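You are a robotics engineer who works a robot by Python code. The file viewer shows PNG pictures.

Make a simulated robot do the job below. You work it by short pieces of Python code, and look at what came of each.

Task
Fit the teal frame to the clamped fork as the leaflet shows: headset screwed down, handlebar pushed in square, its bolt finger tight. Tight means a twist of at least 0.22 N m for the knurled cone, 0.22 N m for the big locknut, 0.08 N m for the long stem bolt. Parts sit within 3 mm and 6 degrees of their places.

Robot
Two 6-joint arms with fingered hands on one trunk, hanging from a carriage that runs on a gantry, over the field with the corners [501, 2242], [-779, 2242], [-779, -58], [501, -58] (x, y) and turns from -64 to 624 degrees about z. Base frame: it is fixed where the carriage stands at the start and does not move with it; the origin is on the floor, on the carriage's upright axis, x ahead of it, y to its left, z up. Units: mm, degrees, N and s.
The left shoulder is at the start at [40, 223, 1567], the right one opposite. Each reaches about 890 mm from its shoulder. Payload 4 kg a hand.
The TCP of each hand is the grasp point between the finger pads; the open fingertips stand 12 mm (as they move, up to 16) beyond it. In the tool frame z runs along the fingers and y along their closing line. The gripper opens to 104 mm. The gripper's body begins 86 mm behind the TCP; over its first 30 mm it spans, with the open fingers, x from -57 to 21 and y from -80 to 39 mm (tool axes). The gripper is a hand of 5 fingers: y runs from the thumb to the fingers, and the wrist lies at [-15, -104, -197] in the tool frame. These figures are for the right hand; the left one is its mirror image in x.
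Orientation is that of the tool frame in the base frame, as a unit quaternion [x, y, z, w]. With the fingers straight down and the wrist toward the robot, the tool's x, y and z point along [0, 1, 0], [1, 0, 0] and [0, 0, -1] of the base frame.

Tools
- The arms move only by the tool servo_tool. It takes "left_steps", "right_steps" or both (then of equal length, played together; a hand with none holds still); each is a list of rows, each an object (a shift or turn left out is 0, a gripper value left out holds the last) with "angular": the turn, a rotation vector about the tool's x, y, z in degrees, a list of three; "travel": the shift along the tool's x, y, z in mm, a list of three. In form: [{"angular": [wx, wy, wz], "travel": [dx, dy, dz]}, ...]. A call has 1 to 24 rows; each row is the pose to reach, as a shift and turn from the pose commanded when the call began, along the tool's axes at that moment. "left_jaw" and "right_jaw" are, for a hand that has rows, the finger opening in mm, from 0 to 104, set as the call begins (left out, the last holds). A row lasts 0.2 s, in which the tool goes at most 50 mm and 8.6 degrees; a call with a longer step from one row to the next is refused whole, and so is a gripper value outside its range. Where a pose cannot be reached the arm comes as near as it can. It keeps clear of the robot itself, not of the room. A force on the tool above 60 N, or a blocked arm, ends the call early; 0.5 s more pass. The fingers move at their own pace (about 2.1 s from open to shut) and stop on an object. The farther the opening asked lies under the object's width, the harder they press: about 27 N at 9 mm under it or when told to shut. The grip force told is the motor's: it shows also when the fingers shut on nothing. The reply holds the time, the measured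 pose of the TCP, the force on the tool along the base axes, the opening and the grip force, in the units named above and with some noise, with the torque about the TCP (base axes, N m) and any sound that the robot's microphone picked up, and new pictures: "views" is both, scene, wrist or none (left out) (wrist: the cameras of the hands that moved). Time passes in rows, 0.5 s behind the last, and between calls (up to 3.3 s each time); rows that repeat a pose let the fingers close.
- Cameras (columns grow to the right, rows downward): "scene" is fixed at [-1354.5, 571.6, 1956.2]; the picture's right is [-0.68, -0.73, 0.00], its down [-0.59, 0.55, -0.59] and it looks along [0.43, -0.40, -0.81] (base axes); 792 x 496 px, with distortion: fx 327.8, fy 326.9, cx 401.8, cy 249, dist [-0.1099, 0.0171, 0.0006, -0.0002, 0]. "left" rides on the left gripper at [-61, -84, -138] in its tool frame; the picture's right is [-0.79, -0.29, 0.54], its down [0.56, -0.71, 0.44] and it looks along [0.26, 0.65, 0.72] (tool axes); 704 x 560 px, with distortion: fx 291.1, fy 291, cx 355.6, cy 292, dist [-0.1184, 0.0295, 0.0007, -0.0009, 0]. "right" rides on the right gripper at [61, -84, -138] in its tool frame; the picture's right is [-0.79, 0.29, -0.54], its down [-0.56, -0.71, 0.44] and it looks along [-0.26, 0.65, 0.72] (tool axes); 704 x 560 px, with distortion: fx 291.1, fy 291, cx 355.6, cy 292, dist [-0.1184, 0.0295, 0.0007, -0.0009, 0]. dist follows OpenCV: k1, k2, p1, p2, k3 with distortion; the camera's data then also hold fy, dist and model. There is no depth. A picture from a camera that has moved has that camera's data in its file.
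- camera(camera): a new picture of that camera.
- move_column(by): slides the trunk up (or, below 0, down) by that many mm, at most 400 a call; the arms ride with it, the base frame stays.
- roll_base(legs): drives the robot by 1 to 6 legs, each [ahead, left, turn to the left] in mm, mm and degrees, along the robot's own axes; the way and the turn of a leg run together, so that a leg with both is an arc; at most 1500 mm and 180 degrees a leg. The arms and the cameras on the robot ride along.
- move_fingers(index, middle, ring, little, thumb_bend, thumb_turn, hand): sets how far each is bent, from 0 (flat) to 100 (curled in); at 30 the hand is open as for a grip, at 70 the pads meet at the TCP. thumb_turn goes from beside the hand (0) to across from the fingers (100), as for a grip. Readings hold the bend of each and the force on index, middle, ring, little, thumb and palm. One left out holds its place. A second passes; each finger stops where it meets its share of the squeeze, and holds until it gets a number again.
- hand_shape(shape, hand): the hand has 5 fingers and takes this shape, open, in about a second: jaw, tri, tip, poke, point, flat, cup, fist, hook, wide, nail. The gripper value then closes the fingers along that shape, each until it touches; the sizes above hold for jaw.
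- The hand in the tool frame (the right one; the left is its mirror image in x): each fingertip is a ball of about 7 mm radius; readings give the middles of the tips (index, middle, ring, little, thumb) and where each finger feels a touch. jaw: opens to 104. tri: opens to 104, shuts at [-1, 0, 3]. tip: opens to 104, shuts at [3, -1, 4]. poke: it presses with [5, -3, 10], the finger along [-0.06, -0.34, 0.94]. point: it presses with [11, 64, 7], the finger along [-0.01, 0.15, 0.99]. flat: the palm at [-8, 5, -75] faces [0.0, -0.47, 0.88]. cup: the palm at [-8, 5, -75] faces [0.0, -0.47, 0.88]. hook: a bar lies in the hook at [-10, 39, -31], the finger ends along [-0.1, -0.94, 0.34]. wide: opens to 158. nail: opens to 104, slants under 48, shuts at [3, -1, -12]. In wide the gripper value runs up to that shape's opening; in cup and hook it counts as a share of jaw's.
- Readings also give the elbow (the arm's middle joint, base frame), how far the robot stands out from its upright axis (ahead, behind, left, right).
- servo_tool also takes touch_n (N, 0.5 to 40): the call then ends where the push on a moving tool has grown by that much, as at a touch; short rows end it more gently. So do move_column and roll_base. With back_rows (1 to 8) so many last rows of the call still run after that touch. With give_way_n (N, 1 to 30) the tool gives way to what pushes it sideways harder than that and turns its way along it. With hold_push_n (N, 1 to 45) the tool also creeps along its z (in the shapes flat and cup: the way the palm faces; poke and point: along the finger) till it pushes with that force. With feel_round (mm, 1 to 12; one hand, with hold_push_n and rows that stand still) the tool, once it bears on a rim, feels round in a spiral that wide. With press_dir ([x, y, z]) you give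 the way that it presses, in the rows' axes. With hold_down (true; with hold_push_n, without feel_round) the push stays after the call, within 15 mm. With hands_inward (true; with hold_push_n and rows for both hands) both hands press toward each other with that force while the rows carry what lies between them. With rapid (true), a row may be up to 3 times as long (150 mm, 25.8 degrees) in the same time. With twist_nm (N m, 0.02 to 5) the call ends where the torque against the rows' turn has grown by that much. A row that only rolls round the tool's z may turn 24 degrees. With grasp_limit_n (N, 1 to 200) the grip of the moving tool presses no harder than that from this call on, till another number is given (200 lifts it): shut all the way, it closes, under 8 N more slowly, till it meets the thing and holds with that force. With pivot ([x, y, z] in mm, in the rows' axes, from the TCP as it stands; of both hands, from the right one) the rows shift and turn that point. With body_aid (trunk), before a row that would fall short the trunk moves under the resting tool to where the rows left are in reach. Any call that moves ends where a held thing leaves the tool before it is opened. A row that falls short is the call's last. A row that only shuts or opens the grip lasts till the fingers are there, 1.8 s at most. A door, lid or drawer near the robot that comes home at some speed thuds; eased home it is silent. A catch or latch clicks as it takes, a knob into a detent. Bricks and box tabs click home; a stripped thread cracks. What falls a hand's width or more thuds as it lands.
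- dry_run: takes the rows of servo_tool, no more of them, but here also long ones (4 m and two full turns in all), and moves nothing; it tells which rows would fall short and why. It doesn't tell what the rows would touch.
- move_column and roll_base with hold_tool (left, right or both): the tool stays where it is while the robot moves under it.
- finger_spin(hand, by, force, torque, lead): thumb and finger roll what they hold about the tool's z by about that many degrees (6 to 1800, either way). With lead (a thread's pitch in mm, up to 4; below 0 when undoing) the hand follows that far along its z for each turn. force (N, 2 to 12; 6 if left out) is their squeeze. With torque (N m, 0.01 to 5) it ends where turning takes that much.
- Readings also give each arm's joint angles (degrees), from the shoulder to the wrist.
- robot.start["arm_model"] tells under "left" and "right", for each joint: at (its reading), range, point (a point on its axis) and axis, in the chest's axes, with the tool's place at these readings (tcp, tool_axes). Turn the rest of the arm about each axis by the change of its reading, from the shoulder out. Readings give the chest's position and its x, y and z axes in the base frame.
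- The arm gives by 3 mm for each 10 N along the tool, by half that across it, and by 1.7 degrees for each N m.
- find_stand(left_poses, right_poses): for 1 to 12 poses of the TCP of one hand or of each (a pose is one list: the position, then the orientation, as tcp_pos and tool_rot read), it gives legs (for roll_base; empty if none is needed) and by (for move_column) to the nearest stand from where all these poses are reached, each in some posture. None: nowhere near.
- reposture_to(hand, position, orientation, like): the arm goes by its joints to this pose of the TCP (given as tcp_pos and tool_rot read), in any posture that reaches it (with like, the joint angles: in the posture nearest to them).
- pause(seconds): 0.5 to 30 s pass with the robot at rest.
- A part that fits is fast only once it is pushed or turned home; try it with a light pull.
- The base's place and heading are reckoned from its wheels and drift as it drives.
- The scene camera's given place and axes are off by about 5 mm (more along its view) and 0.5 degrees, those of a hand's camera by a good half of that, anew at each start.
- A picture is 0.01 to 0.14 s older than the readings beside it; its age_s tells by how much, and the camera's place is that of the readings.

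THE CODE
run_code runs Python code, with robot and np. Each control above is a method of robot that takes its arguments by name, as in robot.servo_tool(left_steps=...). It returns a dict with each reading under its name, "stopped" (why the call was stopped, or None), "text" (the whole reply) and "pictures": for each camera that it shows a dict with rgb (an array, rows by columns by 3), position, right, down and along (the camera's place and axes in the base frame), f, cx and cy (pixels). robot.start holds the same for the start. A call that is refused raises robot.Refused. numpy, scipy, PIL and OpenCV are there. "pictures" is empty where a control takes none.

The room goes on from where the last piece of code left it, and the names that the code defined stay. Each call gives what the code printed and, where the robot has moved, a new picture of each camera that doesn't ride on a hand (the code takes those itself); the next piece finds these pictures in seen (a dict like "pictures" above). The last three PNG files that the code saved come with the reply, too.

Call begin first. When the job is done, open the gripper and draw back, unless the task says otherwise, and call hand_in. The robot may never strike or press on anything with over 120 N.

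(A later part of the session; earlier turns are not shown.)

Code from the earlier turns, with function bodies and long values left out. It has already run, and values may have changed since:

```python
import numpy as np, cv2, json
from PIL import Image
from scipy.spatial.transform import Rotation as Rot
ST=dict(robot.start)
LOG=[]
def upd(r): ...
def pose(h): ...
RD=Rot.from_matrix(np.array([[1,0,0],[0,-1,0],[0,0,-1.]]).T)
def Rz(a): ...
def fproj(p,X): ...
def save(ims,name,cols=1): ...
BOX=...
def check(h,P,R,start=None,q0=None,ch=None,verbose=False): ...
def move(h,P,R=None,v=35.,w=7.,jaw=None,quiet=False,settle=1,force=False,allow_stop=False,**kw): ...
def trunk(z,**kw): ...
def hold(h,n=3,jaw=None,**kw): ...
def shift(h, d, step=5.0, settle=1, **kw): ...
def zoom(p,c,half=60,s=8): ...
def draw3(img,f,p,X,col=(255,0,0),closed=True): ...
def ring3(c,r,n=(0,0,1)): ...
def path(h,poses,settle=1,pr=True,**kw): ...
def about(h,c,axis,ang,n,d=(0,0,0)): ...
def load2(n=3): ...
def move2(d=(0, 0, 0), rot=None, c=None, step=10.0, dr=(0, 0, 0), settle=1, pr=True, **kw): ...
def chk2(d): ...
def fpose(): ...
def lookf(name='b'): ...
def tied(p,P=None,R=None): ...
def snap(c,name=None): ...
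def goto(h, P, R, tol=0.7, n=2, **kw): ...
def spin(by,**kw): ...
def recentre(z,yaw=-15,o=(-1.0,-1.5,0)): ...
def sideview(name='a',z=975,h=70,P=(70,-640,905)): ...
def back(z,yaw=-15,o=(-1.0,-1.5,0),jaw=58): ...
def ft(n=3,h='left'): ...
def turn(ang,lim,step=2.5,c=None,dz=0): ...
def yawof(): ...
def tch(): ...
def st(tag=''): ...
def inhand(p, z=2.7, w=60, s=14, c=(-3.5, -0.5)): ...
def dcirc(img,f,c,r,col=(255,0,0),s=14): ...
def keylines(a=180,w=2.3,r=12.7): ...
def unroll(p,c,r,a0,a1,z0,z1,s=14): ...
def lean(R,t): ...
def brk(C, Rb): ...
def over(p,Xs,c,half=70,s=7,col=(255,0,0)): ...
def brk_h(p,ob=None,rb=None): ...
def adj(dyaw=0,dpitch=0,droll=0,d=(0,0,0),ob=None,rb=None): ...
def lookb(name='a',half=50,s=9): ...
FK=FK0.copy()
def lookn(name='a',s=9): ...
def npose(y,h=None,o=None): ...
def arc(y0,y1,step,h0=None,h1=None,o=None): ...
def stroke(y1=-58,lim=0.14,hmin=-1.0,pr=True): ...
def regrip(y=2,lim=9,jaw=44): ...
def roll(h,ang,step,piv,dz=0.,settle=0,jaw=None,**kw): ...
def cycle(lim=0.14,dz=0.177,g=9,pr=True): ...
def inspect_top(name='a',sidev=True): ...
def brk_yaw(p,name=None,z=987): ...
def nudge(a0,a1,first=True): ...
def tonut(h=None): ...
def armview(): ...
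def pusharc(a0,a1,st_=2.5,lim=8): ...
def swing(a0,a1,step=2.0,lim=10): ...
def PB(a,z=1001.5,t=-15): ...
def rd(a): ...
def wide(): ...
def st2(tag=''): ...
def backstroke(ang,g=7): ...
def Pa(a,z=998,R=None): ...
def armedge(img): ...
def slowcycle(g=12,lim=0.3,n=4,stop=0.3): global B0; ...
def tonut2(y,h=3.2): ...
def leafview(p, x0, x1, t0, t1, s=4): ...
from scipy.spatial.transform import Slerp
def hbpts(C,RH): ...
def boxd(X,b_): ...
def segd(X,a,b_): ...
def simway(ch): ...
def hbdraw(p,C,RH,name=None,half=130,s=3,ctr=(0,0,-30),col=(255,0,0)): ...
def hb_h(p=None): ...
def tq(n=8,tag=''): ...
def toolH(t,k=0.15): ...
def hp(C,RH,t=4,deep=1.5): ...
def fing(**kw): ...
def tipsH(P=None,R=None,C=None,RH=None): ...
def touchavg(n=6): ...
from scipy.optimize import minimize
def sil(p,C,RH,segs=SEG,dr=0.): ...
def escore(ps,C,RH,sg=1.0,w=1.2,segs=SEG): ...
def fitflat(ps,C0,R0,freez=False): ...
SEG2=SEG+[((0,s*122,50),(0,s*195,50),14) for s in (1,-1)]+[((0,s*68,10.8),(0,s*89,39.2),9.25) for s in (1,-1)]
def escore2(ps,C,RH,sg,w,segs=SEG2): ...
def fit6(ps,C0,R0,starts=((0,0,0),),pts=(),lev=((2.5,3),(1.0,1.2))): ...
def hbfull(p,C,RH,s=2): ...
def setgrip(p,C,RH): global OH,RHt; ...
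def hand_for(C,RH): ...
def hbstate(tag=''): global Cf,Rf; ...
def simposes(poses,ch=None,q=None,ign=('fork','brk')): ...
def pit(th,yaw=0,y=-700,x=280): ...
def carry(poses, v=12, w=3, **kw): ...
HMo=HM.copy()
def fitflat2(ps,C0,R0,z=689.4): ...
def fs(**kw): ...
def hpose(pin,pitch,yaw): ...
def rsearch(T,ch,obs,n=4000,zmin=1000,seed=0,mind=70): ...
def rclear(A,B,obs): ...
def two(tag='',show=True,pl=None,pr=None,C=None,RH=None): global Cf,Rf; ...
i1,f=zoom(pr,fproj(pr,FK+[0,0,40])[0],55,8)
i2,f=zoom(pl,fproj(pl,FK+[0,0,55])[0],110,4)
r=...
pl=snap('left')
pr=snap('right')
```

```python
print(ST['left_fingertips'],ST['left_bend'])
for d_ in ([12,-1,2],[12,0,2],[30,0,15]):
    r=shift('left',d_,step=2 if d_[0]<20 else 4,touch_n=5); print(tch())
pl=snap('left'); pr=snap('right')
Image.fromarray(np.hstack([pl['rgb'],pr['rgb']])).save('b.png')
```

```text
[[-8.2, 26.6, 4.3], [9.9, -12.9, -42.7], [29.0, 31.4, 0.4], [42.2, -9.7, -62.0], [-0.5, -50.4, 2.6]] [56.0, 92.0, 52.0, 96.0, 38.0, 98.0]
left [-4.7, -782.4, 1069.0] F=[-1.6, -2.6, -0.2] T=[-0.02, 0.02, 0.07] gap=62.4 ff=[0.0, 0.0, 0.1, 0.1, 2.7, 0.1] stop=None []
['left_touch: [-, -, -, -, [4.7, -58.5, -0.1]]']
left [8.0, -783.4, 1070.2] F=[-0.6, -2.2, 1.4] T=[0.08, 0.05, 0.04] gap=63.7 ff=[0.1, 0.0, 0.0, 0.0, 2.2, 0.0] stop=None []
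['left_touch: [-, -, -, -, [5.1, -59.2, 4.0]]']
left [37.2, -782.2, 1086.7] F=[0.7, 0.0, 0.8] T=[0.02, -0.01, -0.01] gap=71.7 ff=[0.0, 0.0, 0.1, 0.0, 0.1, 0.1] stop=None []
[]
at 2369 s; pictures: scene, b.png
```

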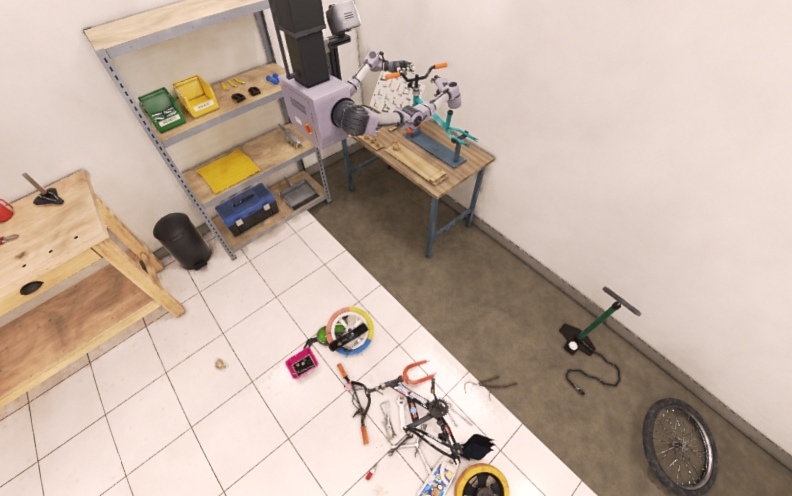

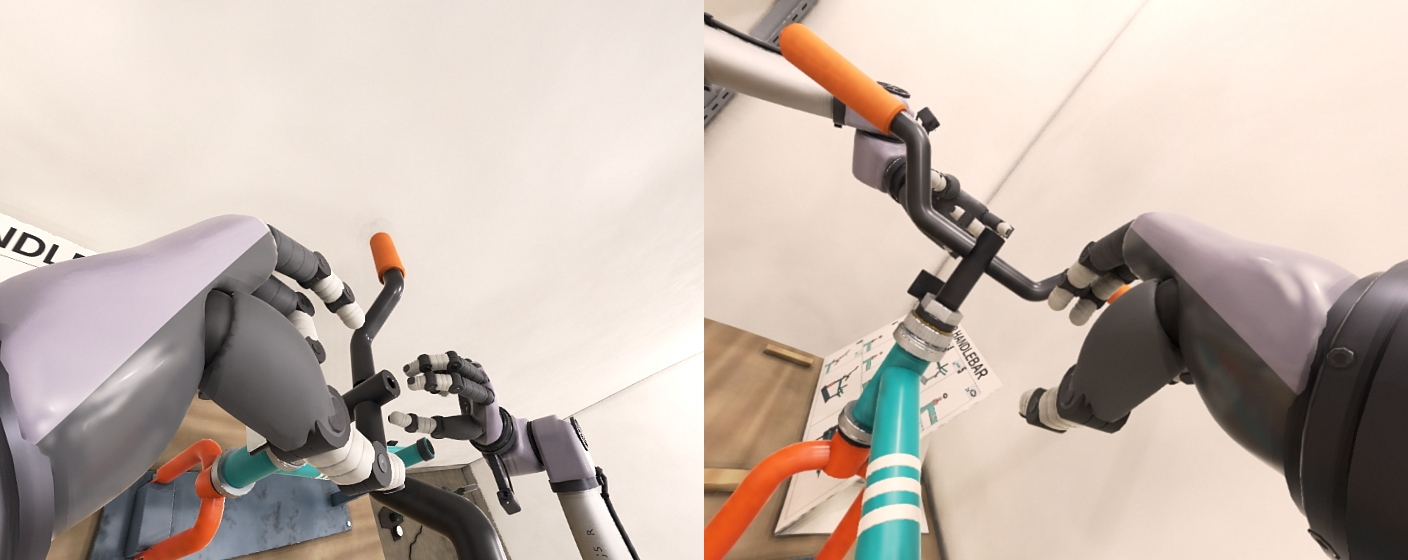

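```python
shift('left',[25,0,25],step=6)
upd(robot.hand_shape(shape='tip',hand='left')); hold('left',6,jaw=30,grasp_limit_n=18)
pl=snap('left'); pr=snap('right')
RM=np.zeros((560,704),np.uint8)
cv2.fillPoly(RM,[np.array([(704,260),(640,275),(520,232),(440,208),(415,228),(370,245),(340,300),(375,330),(352,385),(310,395),(315,420),(420,438),(470,385),(520,440),(590,480),(620,560),(704,560)],'i4')],1)
pr['mask']=RM; pl['mask']=HMo
SEGM=[((0,0,13),(0,0,24),10.35),((0,0,-13),(0,0,-40),10.35)]+SEG2[2:]
def fitm(ps,yaws=(0,-8,-16,-24),z0=1052.,tilt=False):
    mk=lambda x:(np.array([FK[0]+x[0],FK[1]+x[1],z0+x[2]]),Rot.from_rotvec(np.radians([x[4],x[5],0])*tilt)*Rz(x[3]))
    best=None
    for yw in yaws:
        x=np.array([0,0,0,yw,0,0],float)
        for sg,w in ((2,2.5),(0.8,1.0)):
            r=minimize(lambda x:-escore2(ps,*mk(x),sg,w,SEGM)+0.3*(x[0]**2+x[1]**2),x,method='Nelder-Mead',options=dict(initial_simplex=np.vstack([x,x+np.eye(6)*1.5]),xatol=0.05,fatol=0.05,maxfev=600)); x=r.x
        if best is None or r.fun<best[0]: best=(r.fun,x)
    C,RH=mk(best[1]); print('fit %.1f'%best[0],'C',C.round(1),'yaw %.1f'%best[1][3],'tilt',(best[1][4:]*tilt).round(1)); return C,RH
Cm,Rm=fitm([pl,pr]); fitm([pl,pr],yaws=(np.degrees(Rm.as_rotvec()[2]),),tilt=True)
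Image.fromarray(np.hstack([hbfull(pr,Cm,Rm)[:850,100:1000],hbfull(pl,Cm,Rm)[270:1120,400:1300]])).save('b.png')
```

```text
left [62.9, -780.7, 1109.9] F=[-0.5, 0.3, -0.6] T=[0.0, 0.0, 0.02] gap=71.7 ff=[0.0, 0.0, 0.0, 0.0, 0.0, 0.1] stop=None []
fit -145.4 C [ -19.6 -782.8 1051.2] yaw -15.7 tilt [0. 0.]
fit -144.8 C [ -18.3 -782.5 1051.5] yaw -16.6 tilt [0.6 1.1]
at 2374 s; pictures: scene, b.png
```

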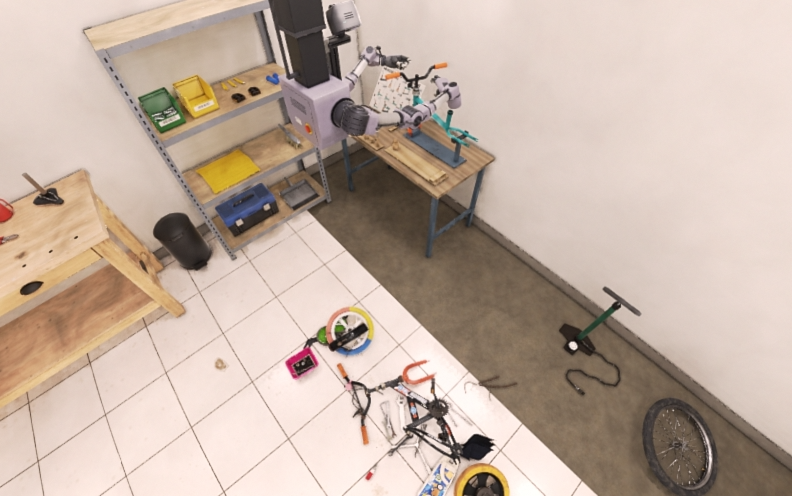

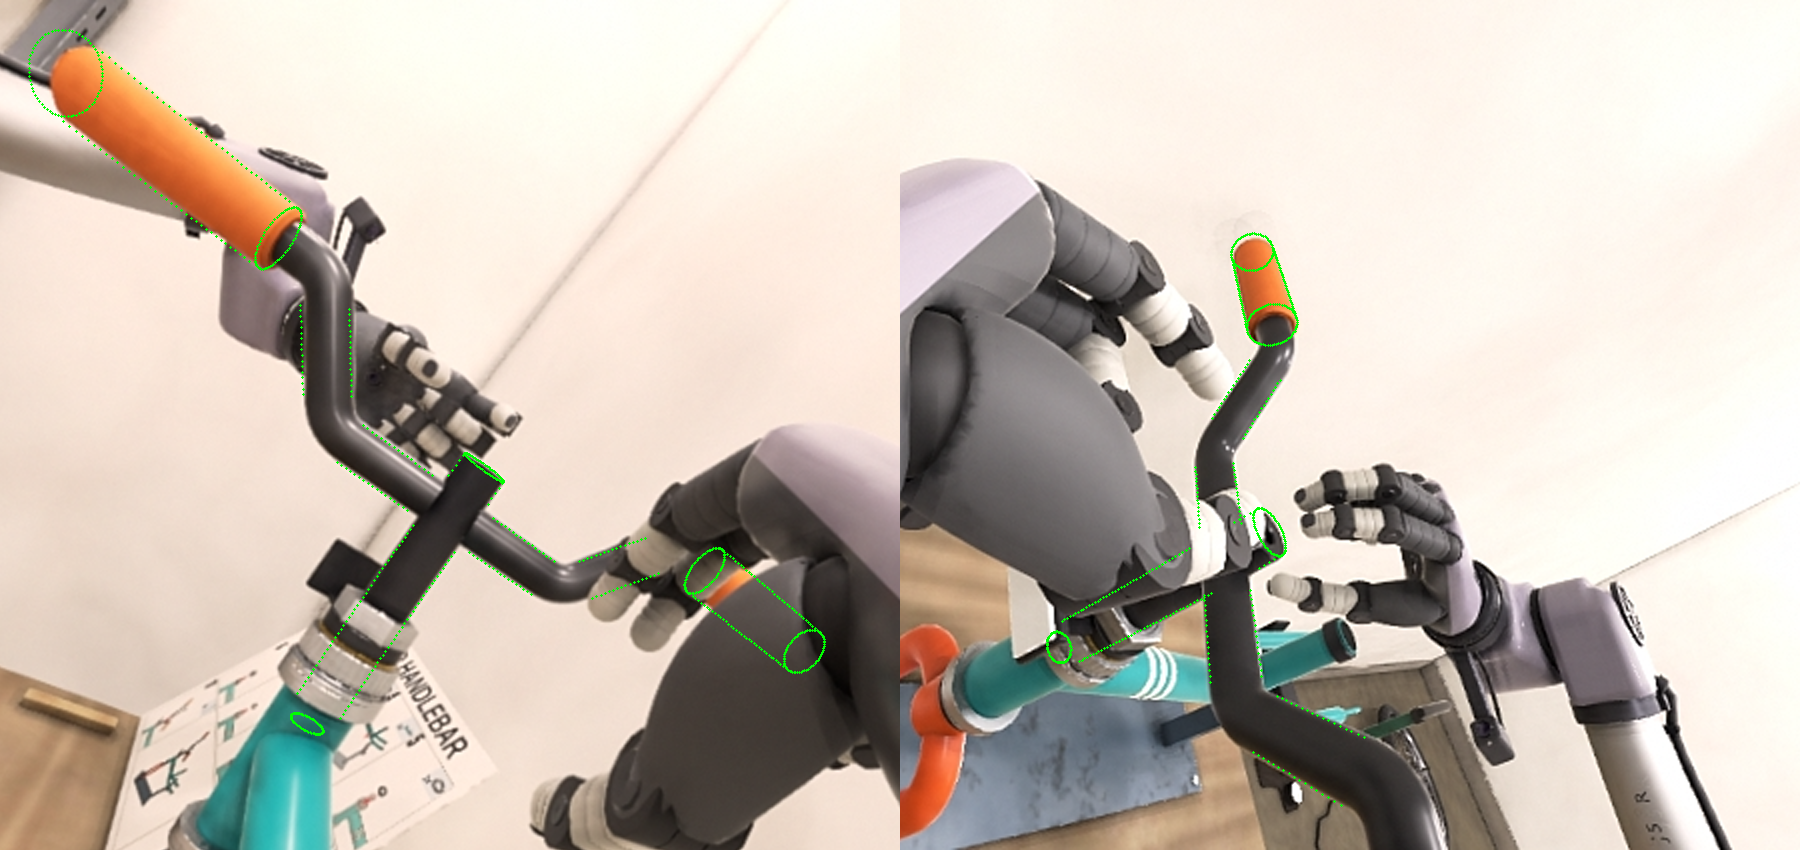

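```python
upd(robot.hand_shape(shape='poke',hand='left')); hold('left',4); print(ST['left_fingertips'])
PK=np.array([-5,-3,10.])
RPk=Rot.from_matrix(np.column_stack([[0,0,-1],[0,-1,0],[-1,0,0]])); RPk=Rz(12)*RPk
def pk(X,R): return np.array(X,float)-R.apply(PK),R
A1=pk((95,-760,1110),RPk); A2=pk((70,-643,1101.5),RPk); A3=pk((-4.3,-643,1101.5),RPk)
e=check('left',*A1,verbose=True); e=check('left',*A2,start=A1,q0=e[3],verbose=True); e=check('left',*A3,start=A2,q0=e[3],verbose=True)
move('left',*A1,v=15,w=4); move('left',*A2,v=20)
pl=snap('left'); pr=snap('right')
Image.fromarray(np.hstack([pl['rgb'],pr['rgb']])).save('b.png')
```

```text
[[-4.7, -2.0, 2.4], [9.6, -4.7, -47.4], [26.9, -7.8, -54.5], [41.2, -10.4, -61.9], [-5.5, -3.3, -40.7]]
check left [ 105.4 -760.9 1105. ] err 0.0 q [ 39.  23.   0.  85.  81. -53.  44.] minq2 20 clear 165 shelf
check left [  80.4 -643.9 1096.5] err 0.0 q [ 17.  31.   0. 115.  76. -44.  61.] minq2 25 clear 122 shelf
check left [   6.1 -643.9 1096.5] err 0.0 q [ 19.  13.   0. 119.  59. -54.  63.] minq2 13 clear 171 shelf
left at [ 105.9 -760.9 1104.4] err 0.8mm 0.1deg F=[0.6, -0.4, 0.2] gap=0.0 stop=None []
left at [  80.7 -644.2 1095.6] err 1.0mm 0.2deg F=[0.0, -0.1, -0.7] gap=0.0 stop=None []
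at 2380 s; pictures: scene, b.png
```

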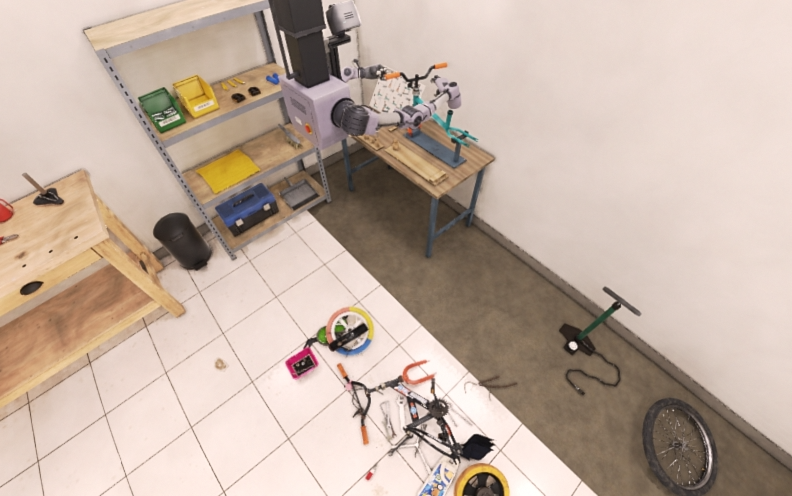

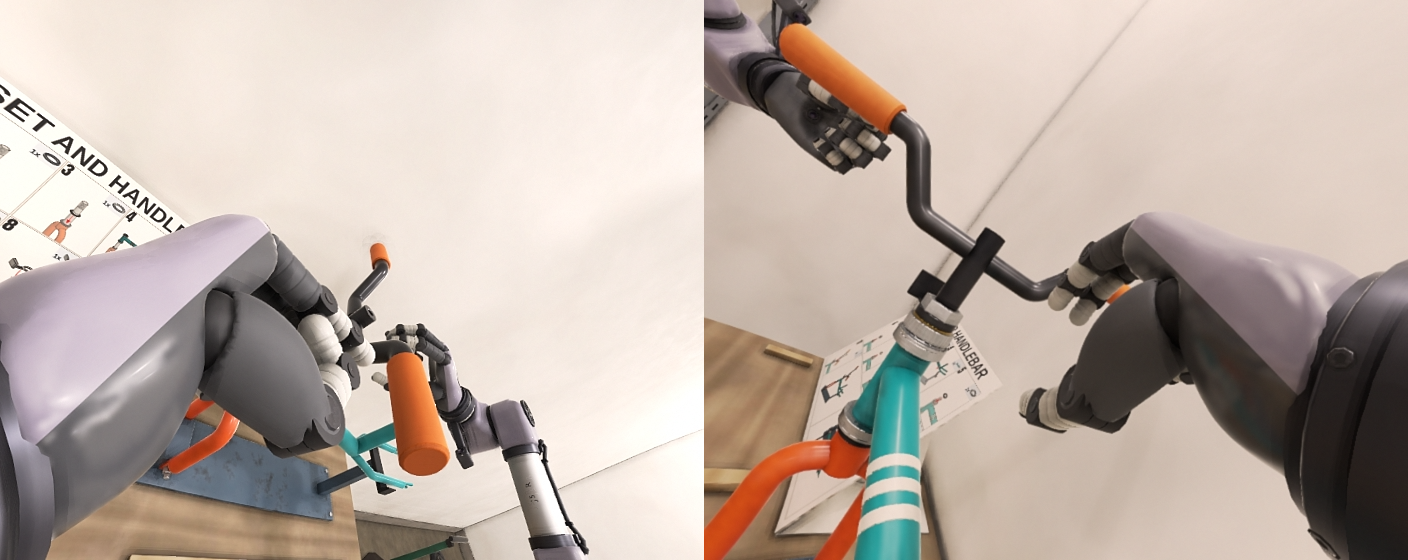

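```python
B0=ft(4)
r=shift('left',[-28,0,0],step=4,touch_n=4)
for i in range(3):
    r=shift('left',[-12,0,0],step=1.2,settle=0,touch_n=5); print(tch())
    if r['stopped']: break
pl=snap('left'); pr=snap('right'); pr['mask']=RM
P,R=pose('left'); print('tip',P+R.apply(PK))
Cm,Rm=fitm([pl,pr],yaws=(-2,-5,-8))
Image.fromarray(np.hstack([hbfull(pr,Cm,Rm)[:850,100:1000],hbfull(pl,Cm,Rm)[270:1120,400:1300]])).save('b.png')
```

```text
left [52.7, -644.0, 1096.6] F=[0.0, 0.4, 0.0] T=[0.01, 0.0, -0.03] gap=0.0 ff=[0.0, 0.0, 0.1, 0.0, 0.1, 0.0] stop=None []
left [38.4, -644.0, 1095.4] F=[-0.1, -1.4, 0.2] T=[-0.01, -0.02, -0.02] gap=0.0 ff=[0.1, 0.0, 0.1, 0.0, 0.0, 0.0] stop=None []
[]
left [27.0, -643.8, 1096.1] F=[0.5, 0.5, 0.0] T=[0.01, -0.01, 0.01] gap=0.0 ff=[0.1, 0.0, 0.1, 0.0, 0.0, 0.0] stop=None []
[]
left [17.2, -644.4, 1096.8] F=[0.3, 0.4, -0.1] T=[0.01, 0.01, 0.01] gap=0.0 ff=[0.1, 0.0, 0.1, 0.0, 0.1, 0.1] stop=None []
[]
tip [   5.6 -643.4 1102.3]
fit -147.7 C [ -18.6 -782.8 1051.7] yaw -4.9 tilt [0. 0.]
at 2392 s; pictures: scene, b.png
```

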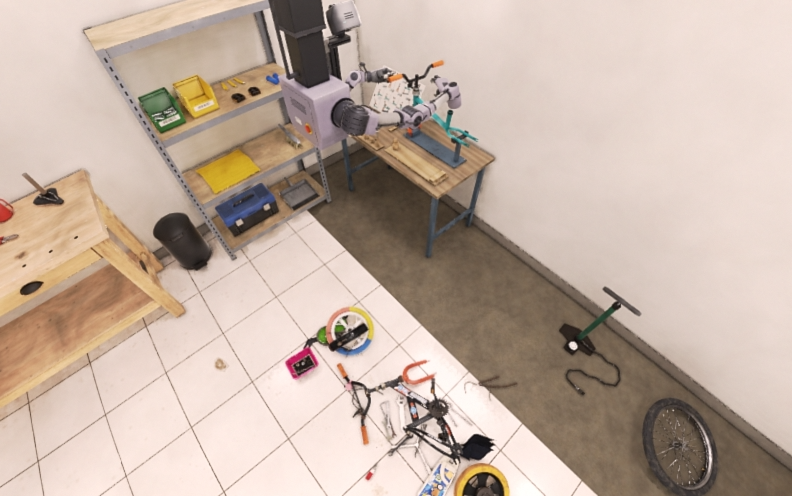

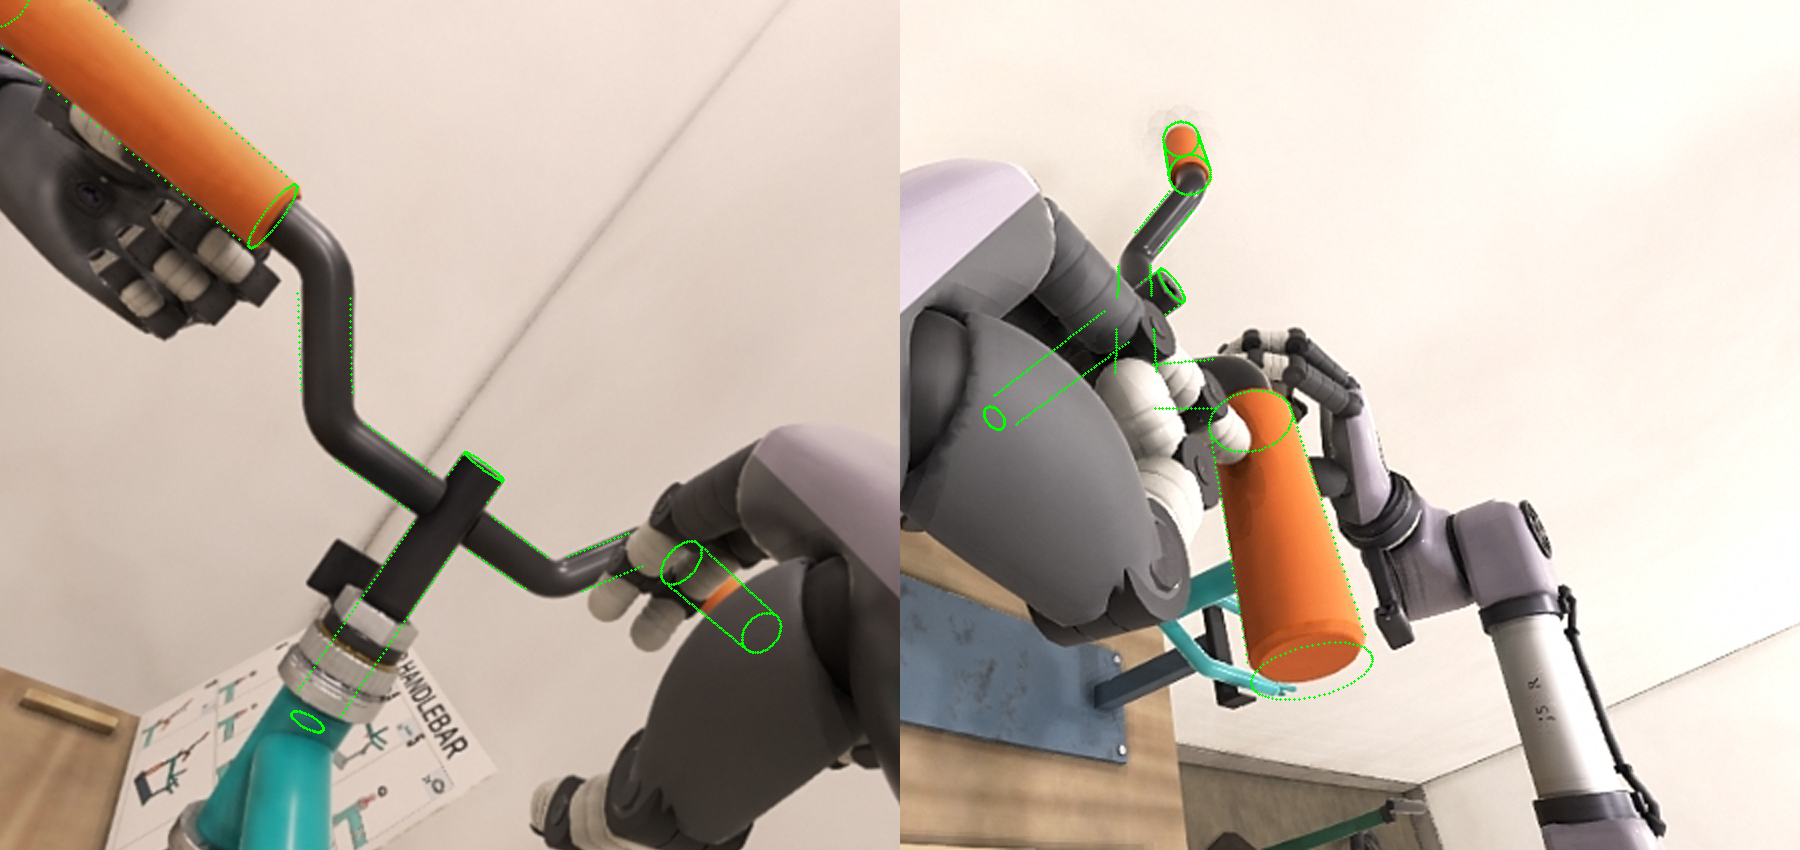

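```python
r=shift('left',[-11.3,0,0],step=0.8,touch_n=5)
r=shift('left',[45,0,0],step=5)
pl=snap('left'); pr=snap('right'); pr['mask']=RM
Cm,Rm=fitm([pl,pr],yaws=(2,0,-2))
Image.fromarray(np.hstack([hbfull(pr,Cm,Rm)[:850,100:1000],hbfull(pl,Cm,Rm)[270:1120,400:1300]])).save('b.png')
```

```text
left [3.2, -643.4, 1095.4] F=[0.3, 0.3, -0.1] T=[-0.04, 0.01, 0.01] gap=0.0 ff=[0.2, 0.0, 0.0, 0.0, 0.1, 0.1] stop=None []
left [49.5, -643.1, 1095.6] F=[0.1, 0.0, -0.7] T=[0.03, -0.05, -0.01] gap=0.0 ff=[0.0, 0.0, 0.1, 0.0, 0.0, 0.1] stop=None []
fit -162.7 C [ -18.8 -782.3 1052. ] yaw 0.9 tilt [ 0. -0.]
at 2398 s; pictures: scene, b.png
```

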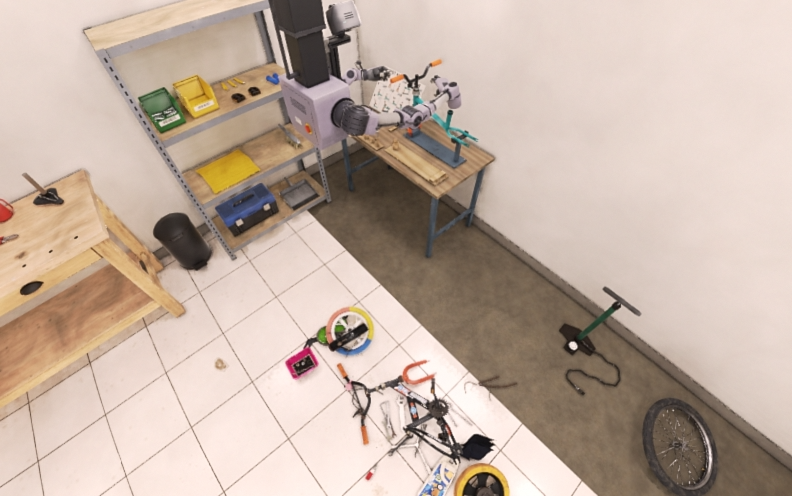

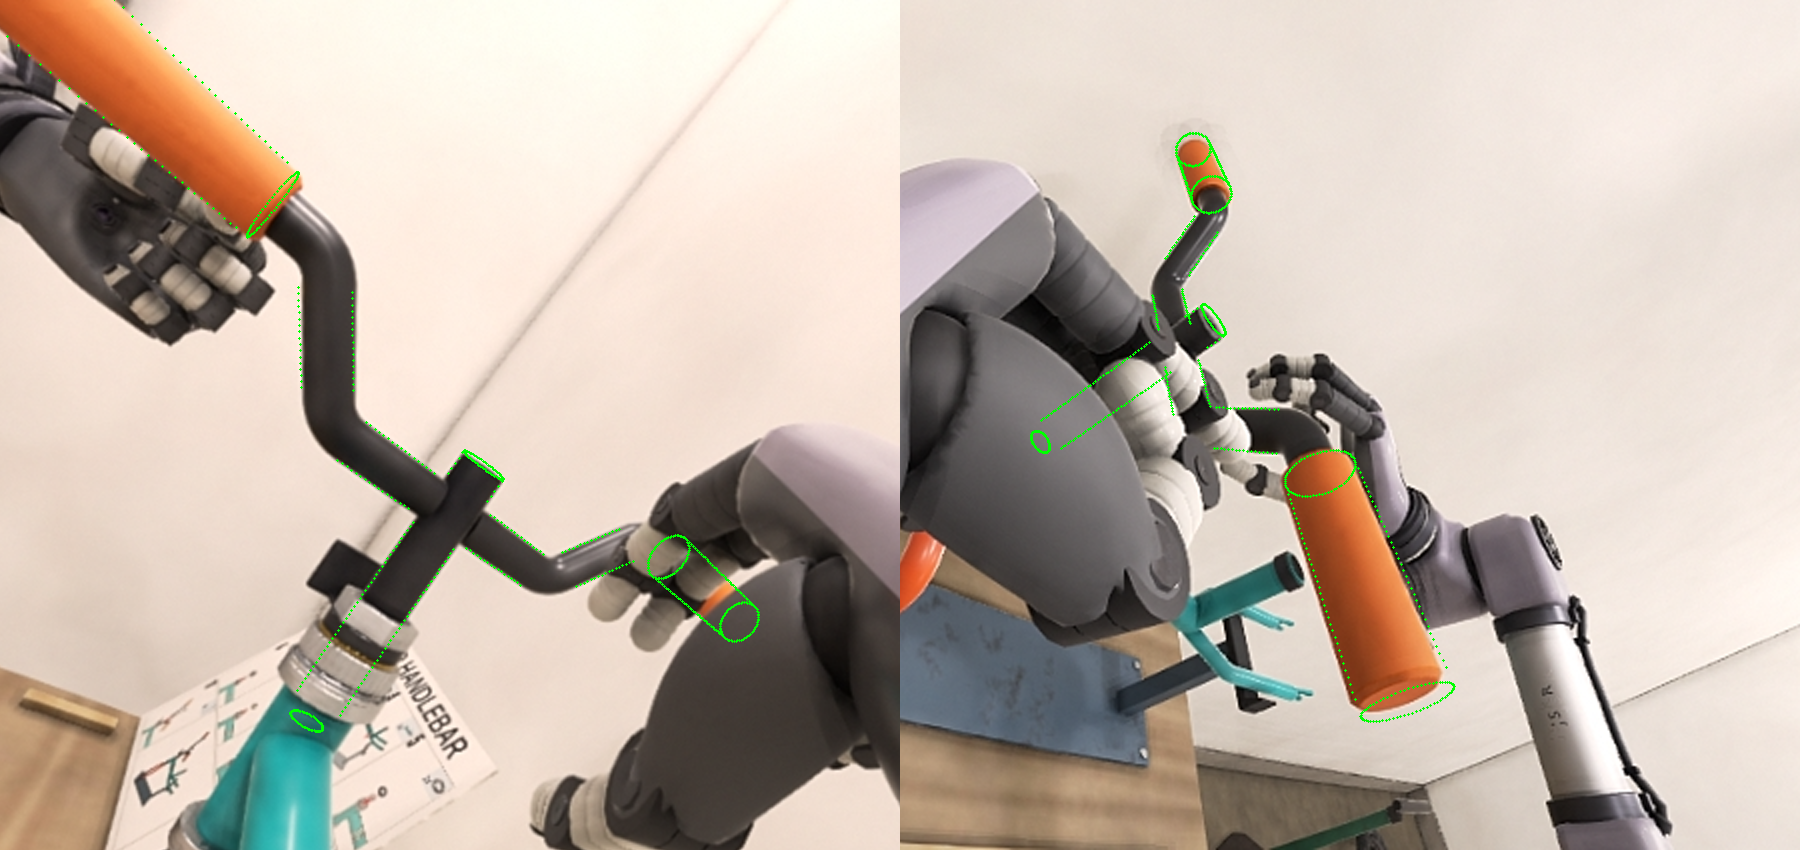

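```python
BOX['bar']=([-33,-985,1040],[-3,-581,1116])
BOX0=dict(BOX)
r=shift('left',[35,0,0],step=10)
trunk(1305)
P,R=pose('left'); print(P,ST['right_tcp_pos'])
RV_=Rz(-38)*RD
ST_TOP=np.array([-18.6,-782.6,1076.7])
B1=(np.array([75,-720,1195.]),Slerp([0,1],Rot.concatenate([R,RV_]))(0.6)); B2=pk(ST_TOP+[0,0,70],RV_); B3=pk(ST_TOP,RV_)
e=check('left',*B1,verbose=True); e=check('left',*B2,start=B1,q0=e[3],verbose=True); e=check('left',*B3,start=B2,q0=e[3],verbose=True)
```

```text
left [86.0, -642.9, 1094.6] F=[-0.1, -0.8, -0.3] T=[0.05, 0.0, -0.05] gap=0.0 ff=[0.0, 0.0, 0.0, 0.1, 0.1, 0.0] stop=None []
chest [-140.2, -58.2, 1304.7] None []
[  85.5 -642.9 1185.2] [-137.0, -810.8, 1117.5]
check left [  75. -720. 1195.] err 0.0 q [ 55.  15.   0.  85.  57. -95.  11.] minq2 15 clear 118 shelf
check left [ -16.5 -788.  1156.7] err 0.0 q [ 70.  -9.   0.  54.  15. -92. -26.] minq2 -9 clear 77 bar
check left [ -16.5 -788.  1086.7] err 0.0 q [ 64.  -9.   0.  55.  14. -86. -28.] minq2 -9 clear 39 bar
at 2400 s; pictures: scene
```

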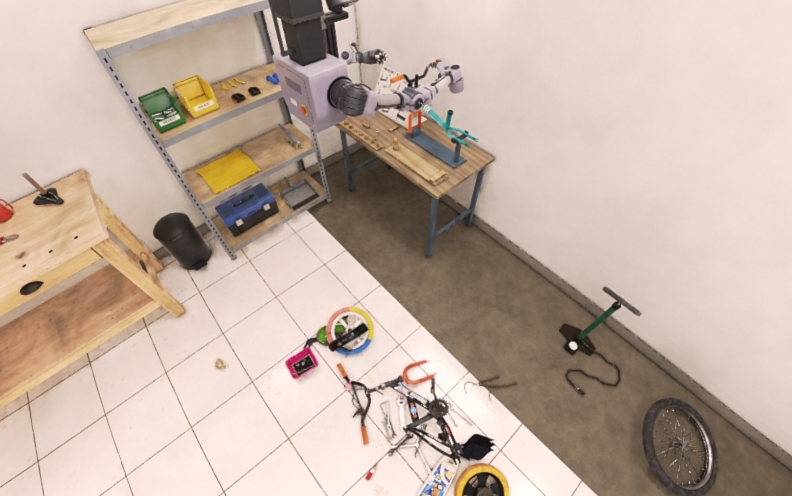

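```python
RV_=Rz(-55)*RD
P,R=pose('left')
B1=(np.array([75,-720,1195.]),Slerp([0,1],Rot.concatenate([R,RV_]))(0.6)); B2=pk(ST_TOP+[0,0,70],RV_); B3=pk(ST_TOP+[0,0,12],RV_)
e=check('left',*B1,verbose=True); e=check('left',*B2,start=B1,q0=e[3],verbose=True); e=check('left',*B3,start=B2,q0=e[3],verbose=True)
move('left',*B1,v=20,w=6); move('left',*B2,v=20,w=6); move('left',*B3,v=10); goto('left',*B3)
pl=snap('left'); pr=snap('right'); pr['mask']=RM
Cm,Rm=fitm([pr,pl],yaws=(1,))
i1,f=zoom(pr,fproj(pr,ST_TOP)[0],55,8); draw3(i1,f,pr,ring3(ST_TOP,10.35)); i2,f=zoom(pl,fproj(pl,ST_TOP)[0],55,8); draw3(i2,f,pl,ring3(ST_TOP,10.35))
save([i1,i2],'c',2); Image.fromarray(np.hstack([pl['rgb'],pr['rgb']])).save('b.png')
```

```text
check left [  75. -720. 1195.] err 0.0 q [ 58.  17.   0.  77.  66. -96.  -0.] minq2 17 clear 116 shelf
check left [ -18.2 -788.4 1156.7] err 0.0 q [ 77.  -6.   0.  41.  26. -92. -42.] minq2 -6 clear 100 bar
check left [ -18.2 -788.4 1098.7] err 0.0 q [ 71.  -6.   0.  43.  25. -89. -45.] minq2 -6 clear 66 bar
left at [  73.1 -719.1 1197. ] err 2.9mm 0.1deg F=[-0.1, 0.4, -0.9] gap=0.0 stop=None []
left at [ -15.3 -788.9 1156.3] err 3.0mm 0.2deg F=[0.5, -0.2, 1.0] gap=0.0 stop=None []
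left at [ -18.7 -789.4 1099.3] err 1.3mm 0.2deg F=[-0.2, 0.6, -0.1] gap=0.0 stop=None []
goto [ -17.1 -788.9 1099.8] err [-1.1  0.5 -1.1] 0.34
fit -166.7 C [ -18.3 -782.8 1050.4] yaw 0.9 tilt [0. 0.]
at 2408 s; pictures: scene, c.png, b.png
```

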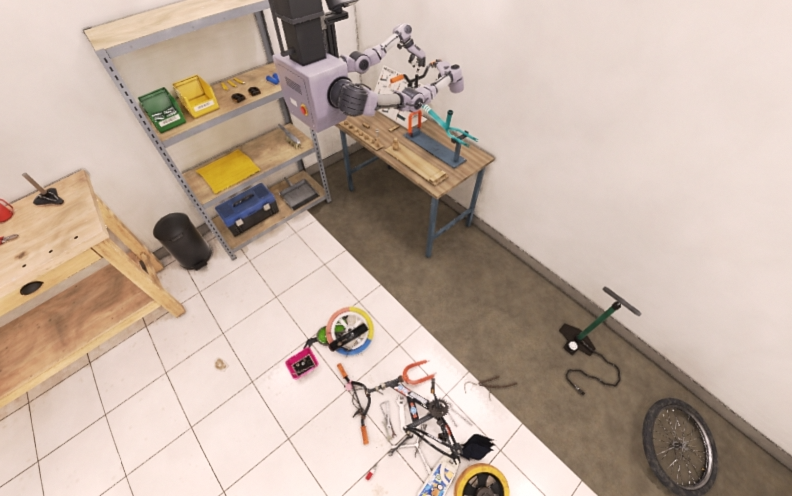

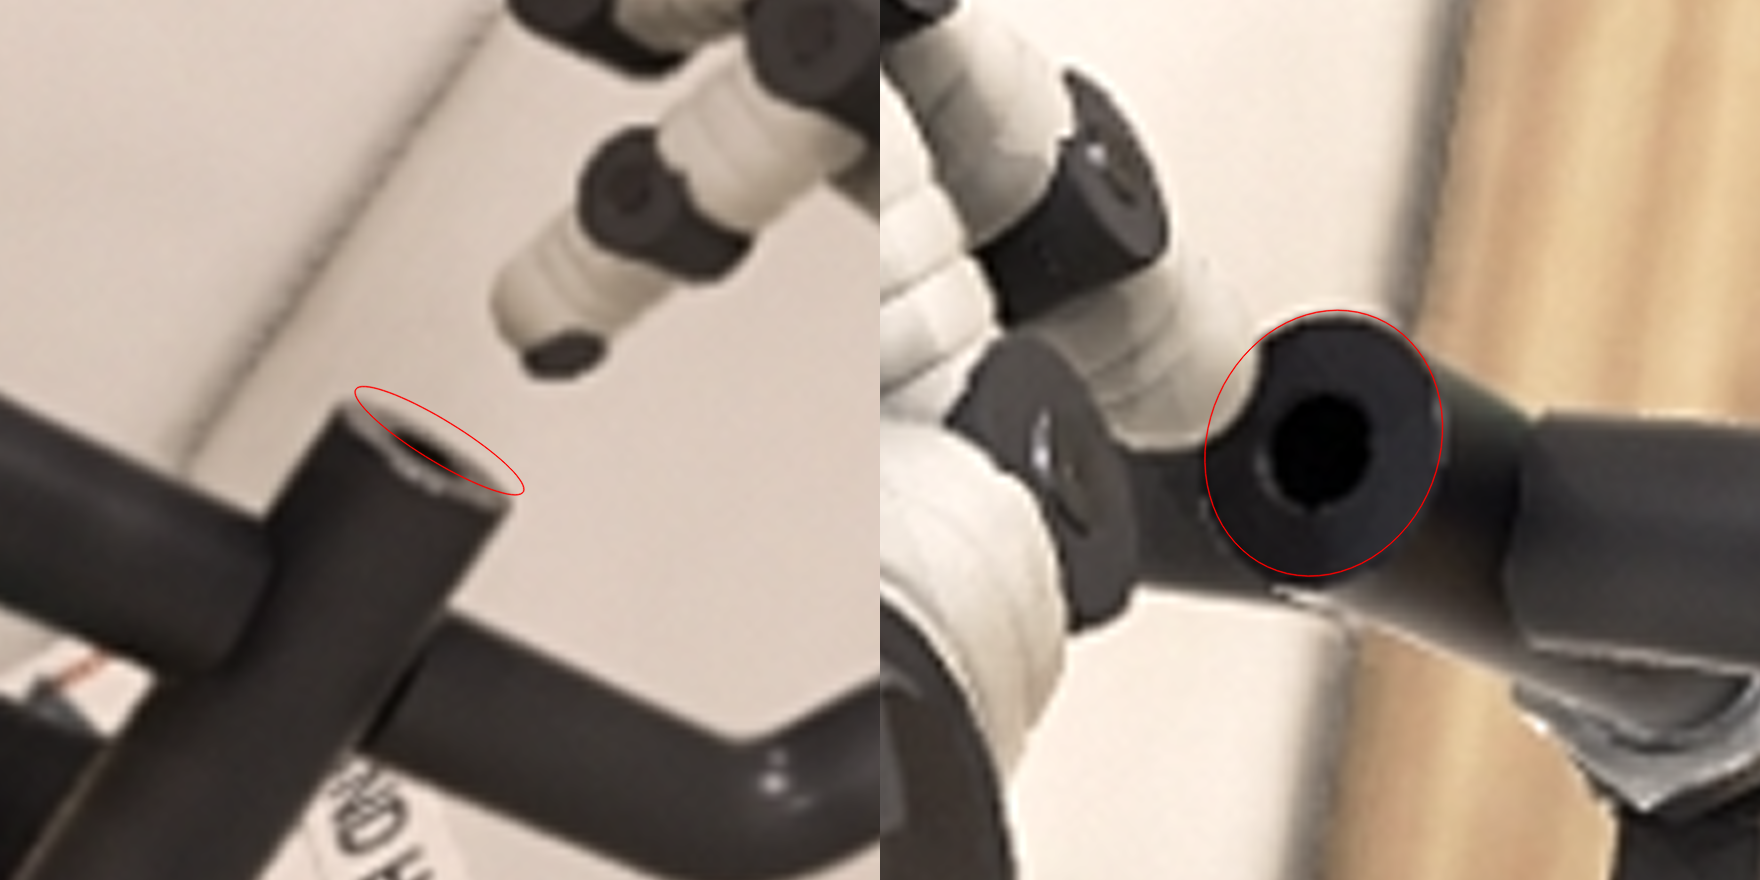

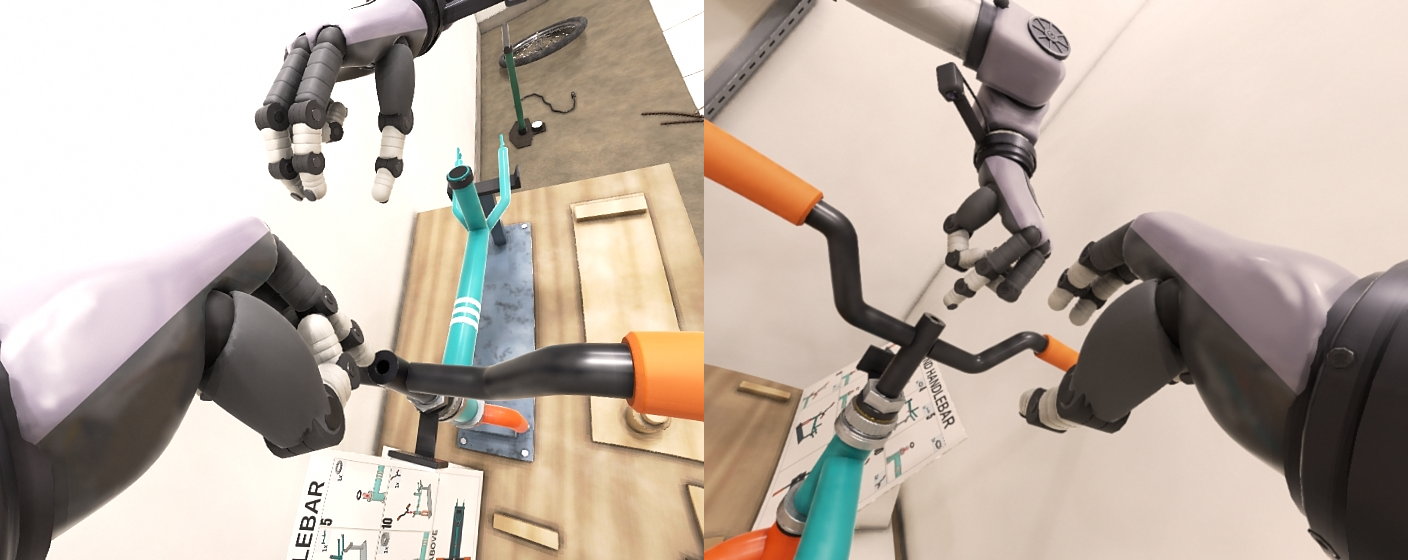

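```python
B0=ft(3); pr0=pr
r=shift('left',[-0.8,0,-17],step=1.2,touch_n=4); print(tch())
r=shift('left',[0,0,-8],step=0.5,touch_n=11); print(tch()); d=ft(2)-B0; print(d.round(2),ST['left_fingertips'][0],ST['left_finger forces'])
pr1=snap('right')
r=shift('left',[0,0,25],step=2.5)
pr=snap('right'); pl=snap('left'); pr['mask']=RM
Cm,Rm=fitm([pr,pl],yaws=(1,))
c=fproj(pr0,ST_TOP-[0,0,30])[0]
save([zoom(p,c,50,6)[0] for p in (pr0,pr1,pr)],'c',3)
```

```text
left [-19.3, -787.6, 1084.8] F=[-1.0, -0.2, 0.1] T=[0.02, -0.01, 0.02] gap=0.0 ff=[0.0, 0.0, 0.1, 0.1, 0.0, 0.0] stop=stopped in row 15 (left hand): the force on the tool changed by as much as was asked; the commanded pose now lies on the row's line, as far along as the tool got ['heard: snap']
[]
left [-18.3, -789.0, 1086.3] F=[1.0, 1.4, 3.2] T=[0.04, 0.03, -0.04] gap=0.0 ff=[3.6, 0.1, 0.0, 0.0, 0.0, 0.1] stop=stopped in row 14 (left hand): the force on the tool changed by as much as was asked; the commanded pose now lies on the row's line, as far along as the tool got []
['left_touch: [[-8.9, 5.2, 10.6], -, -, -, -]']
[-0.4  0.4  4.4  0.1  0.   0. ] [-5.7  2.2  3.8] [4.0, 0.0, 0.1, 0.1, 0.0, 0.0]
left [-17.8, -788.6, 1110.0] F=[-0.7, 0.2, 0.2] T=[0.0, 0.0, 0.01] gap=0.0 ff=[0.1, 0.0, 0.0, 0.1, 0.1, 0.0] stop=None []
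fit -167.9 C [ -19.1 -782.6 1051.3] yaw 0.8 tilt [0. 0.]
at 2420 s; pictures: scene, c.png
```

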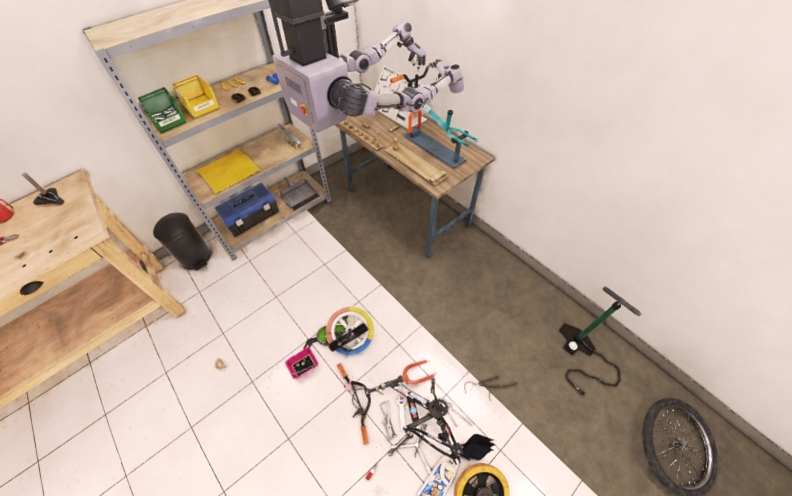

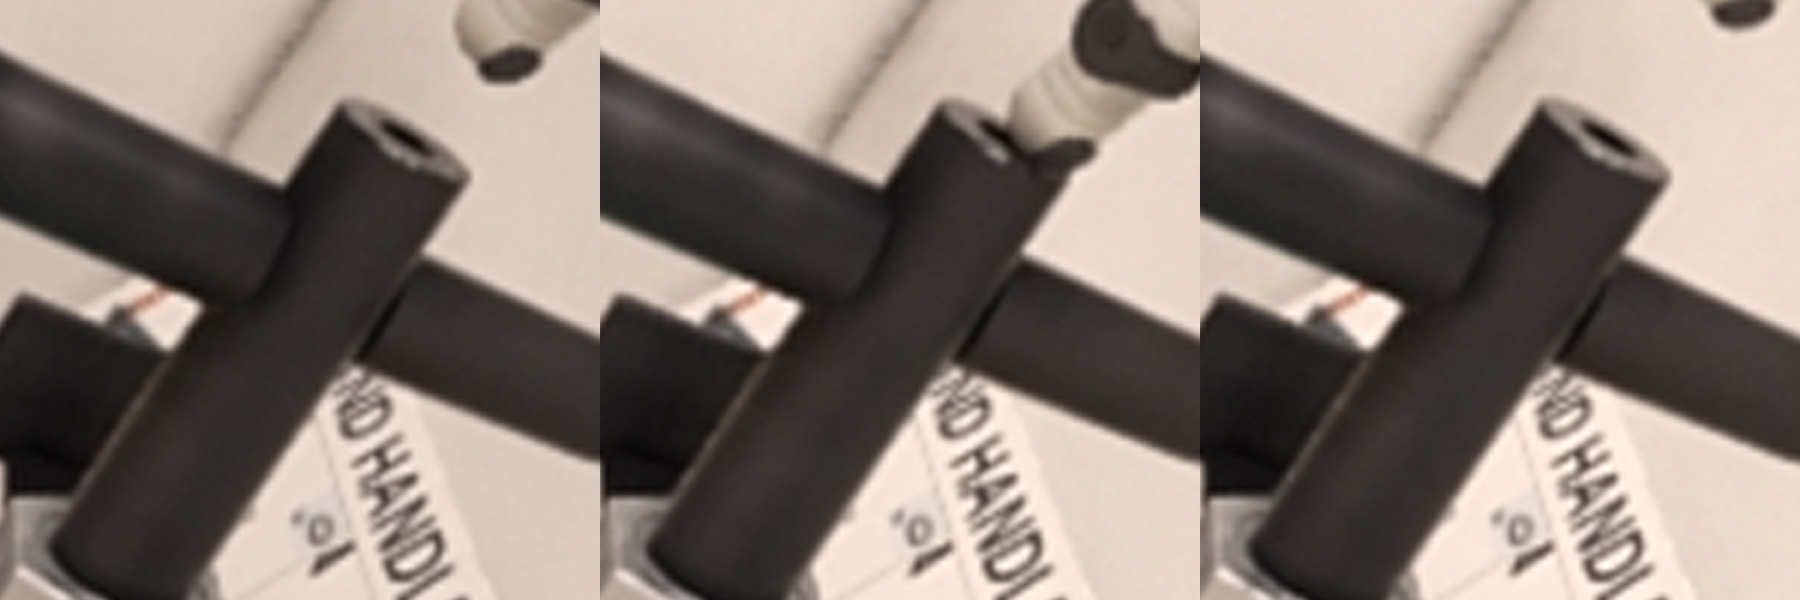

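```python
for L in LOG:
    t=L['text'] if isinstance(L,dict) else L
    ls=t.split('\n')
    for l in ls:
        if l.startswith('heard'): print(ls[0],l,[x for x in ls if x.startswith('left_tcp_pos')])
import glob,os
print(sorted(glob.glob('*.png'),key=os.path.getmtime)[:80])
```

```text
clock: 574.3 heard: snap ['left_tcp_pos: [-21.4, -783.1, 962.2]']
clock: 2413.1 heard: snap ['left_tcp_pos: [-19.3, -787.6, 1084.8]']
['right.png', 'left.png', 'br2.png', 'br1.png', 'a.png', 'b.png', 'c.png']
at 2420 s; pictures: none, as the robot has not moved
```

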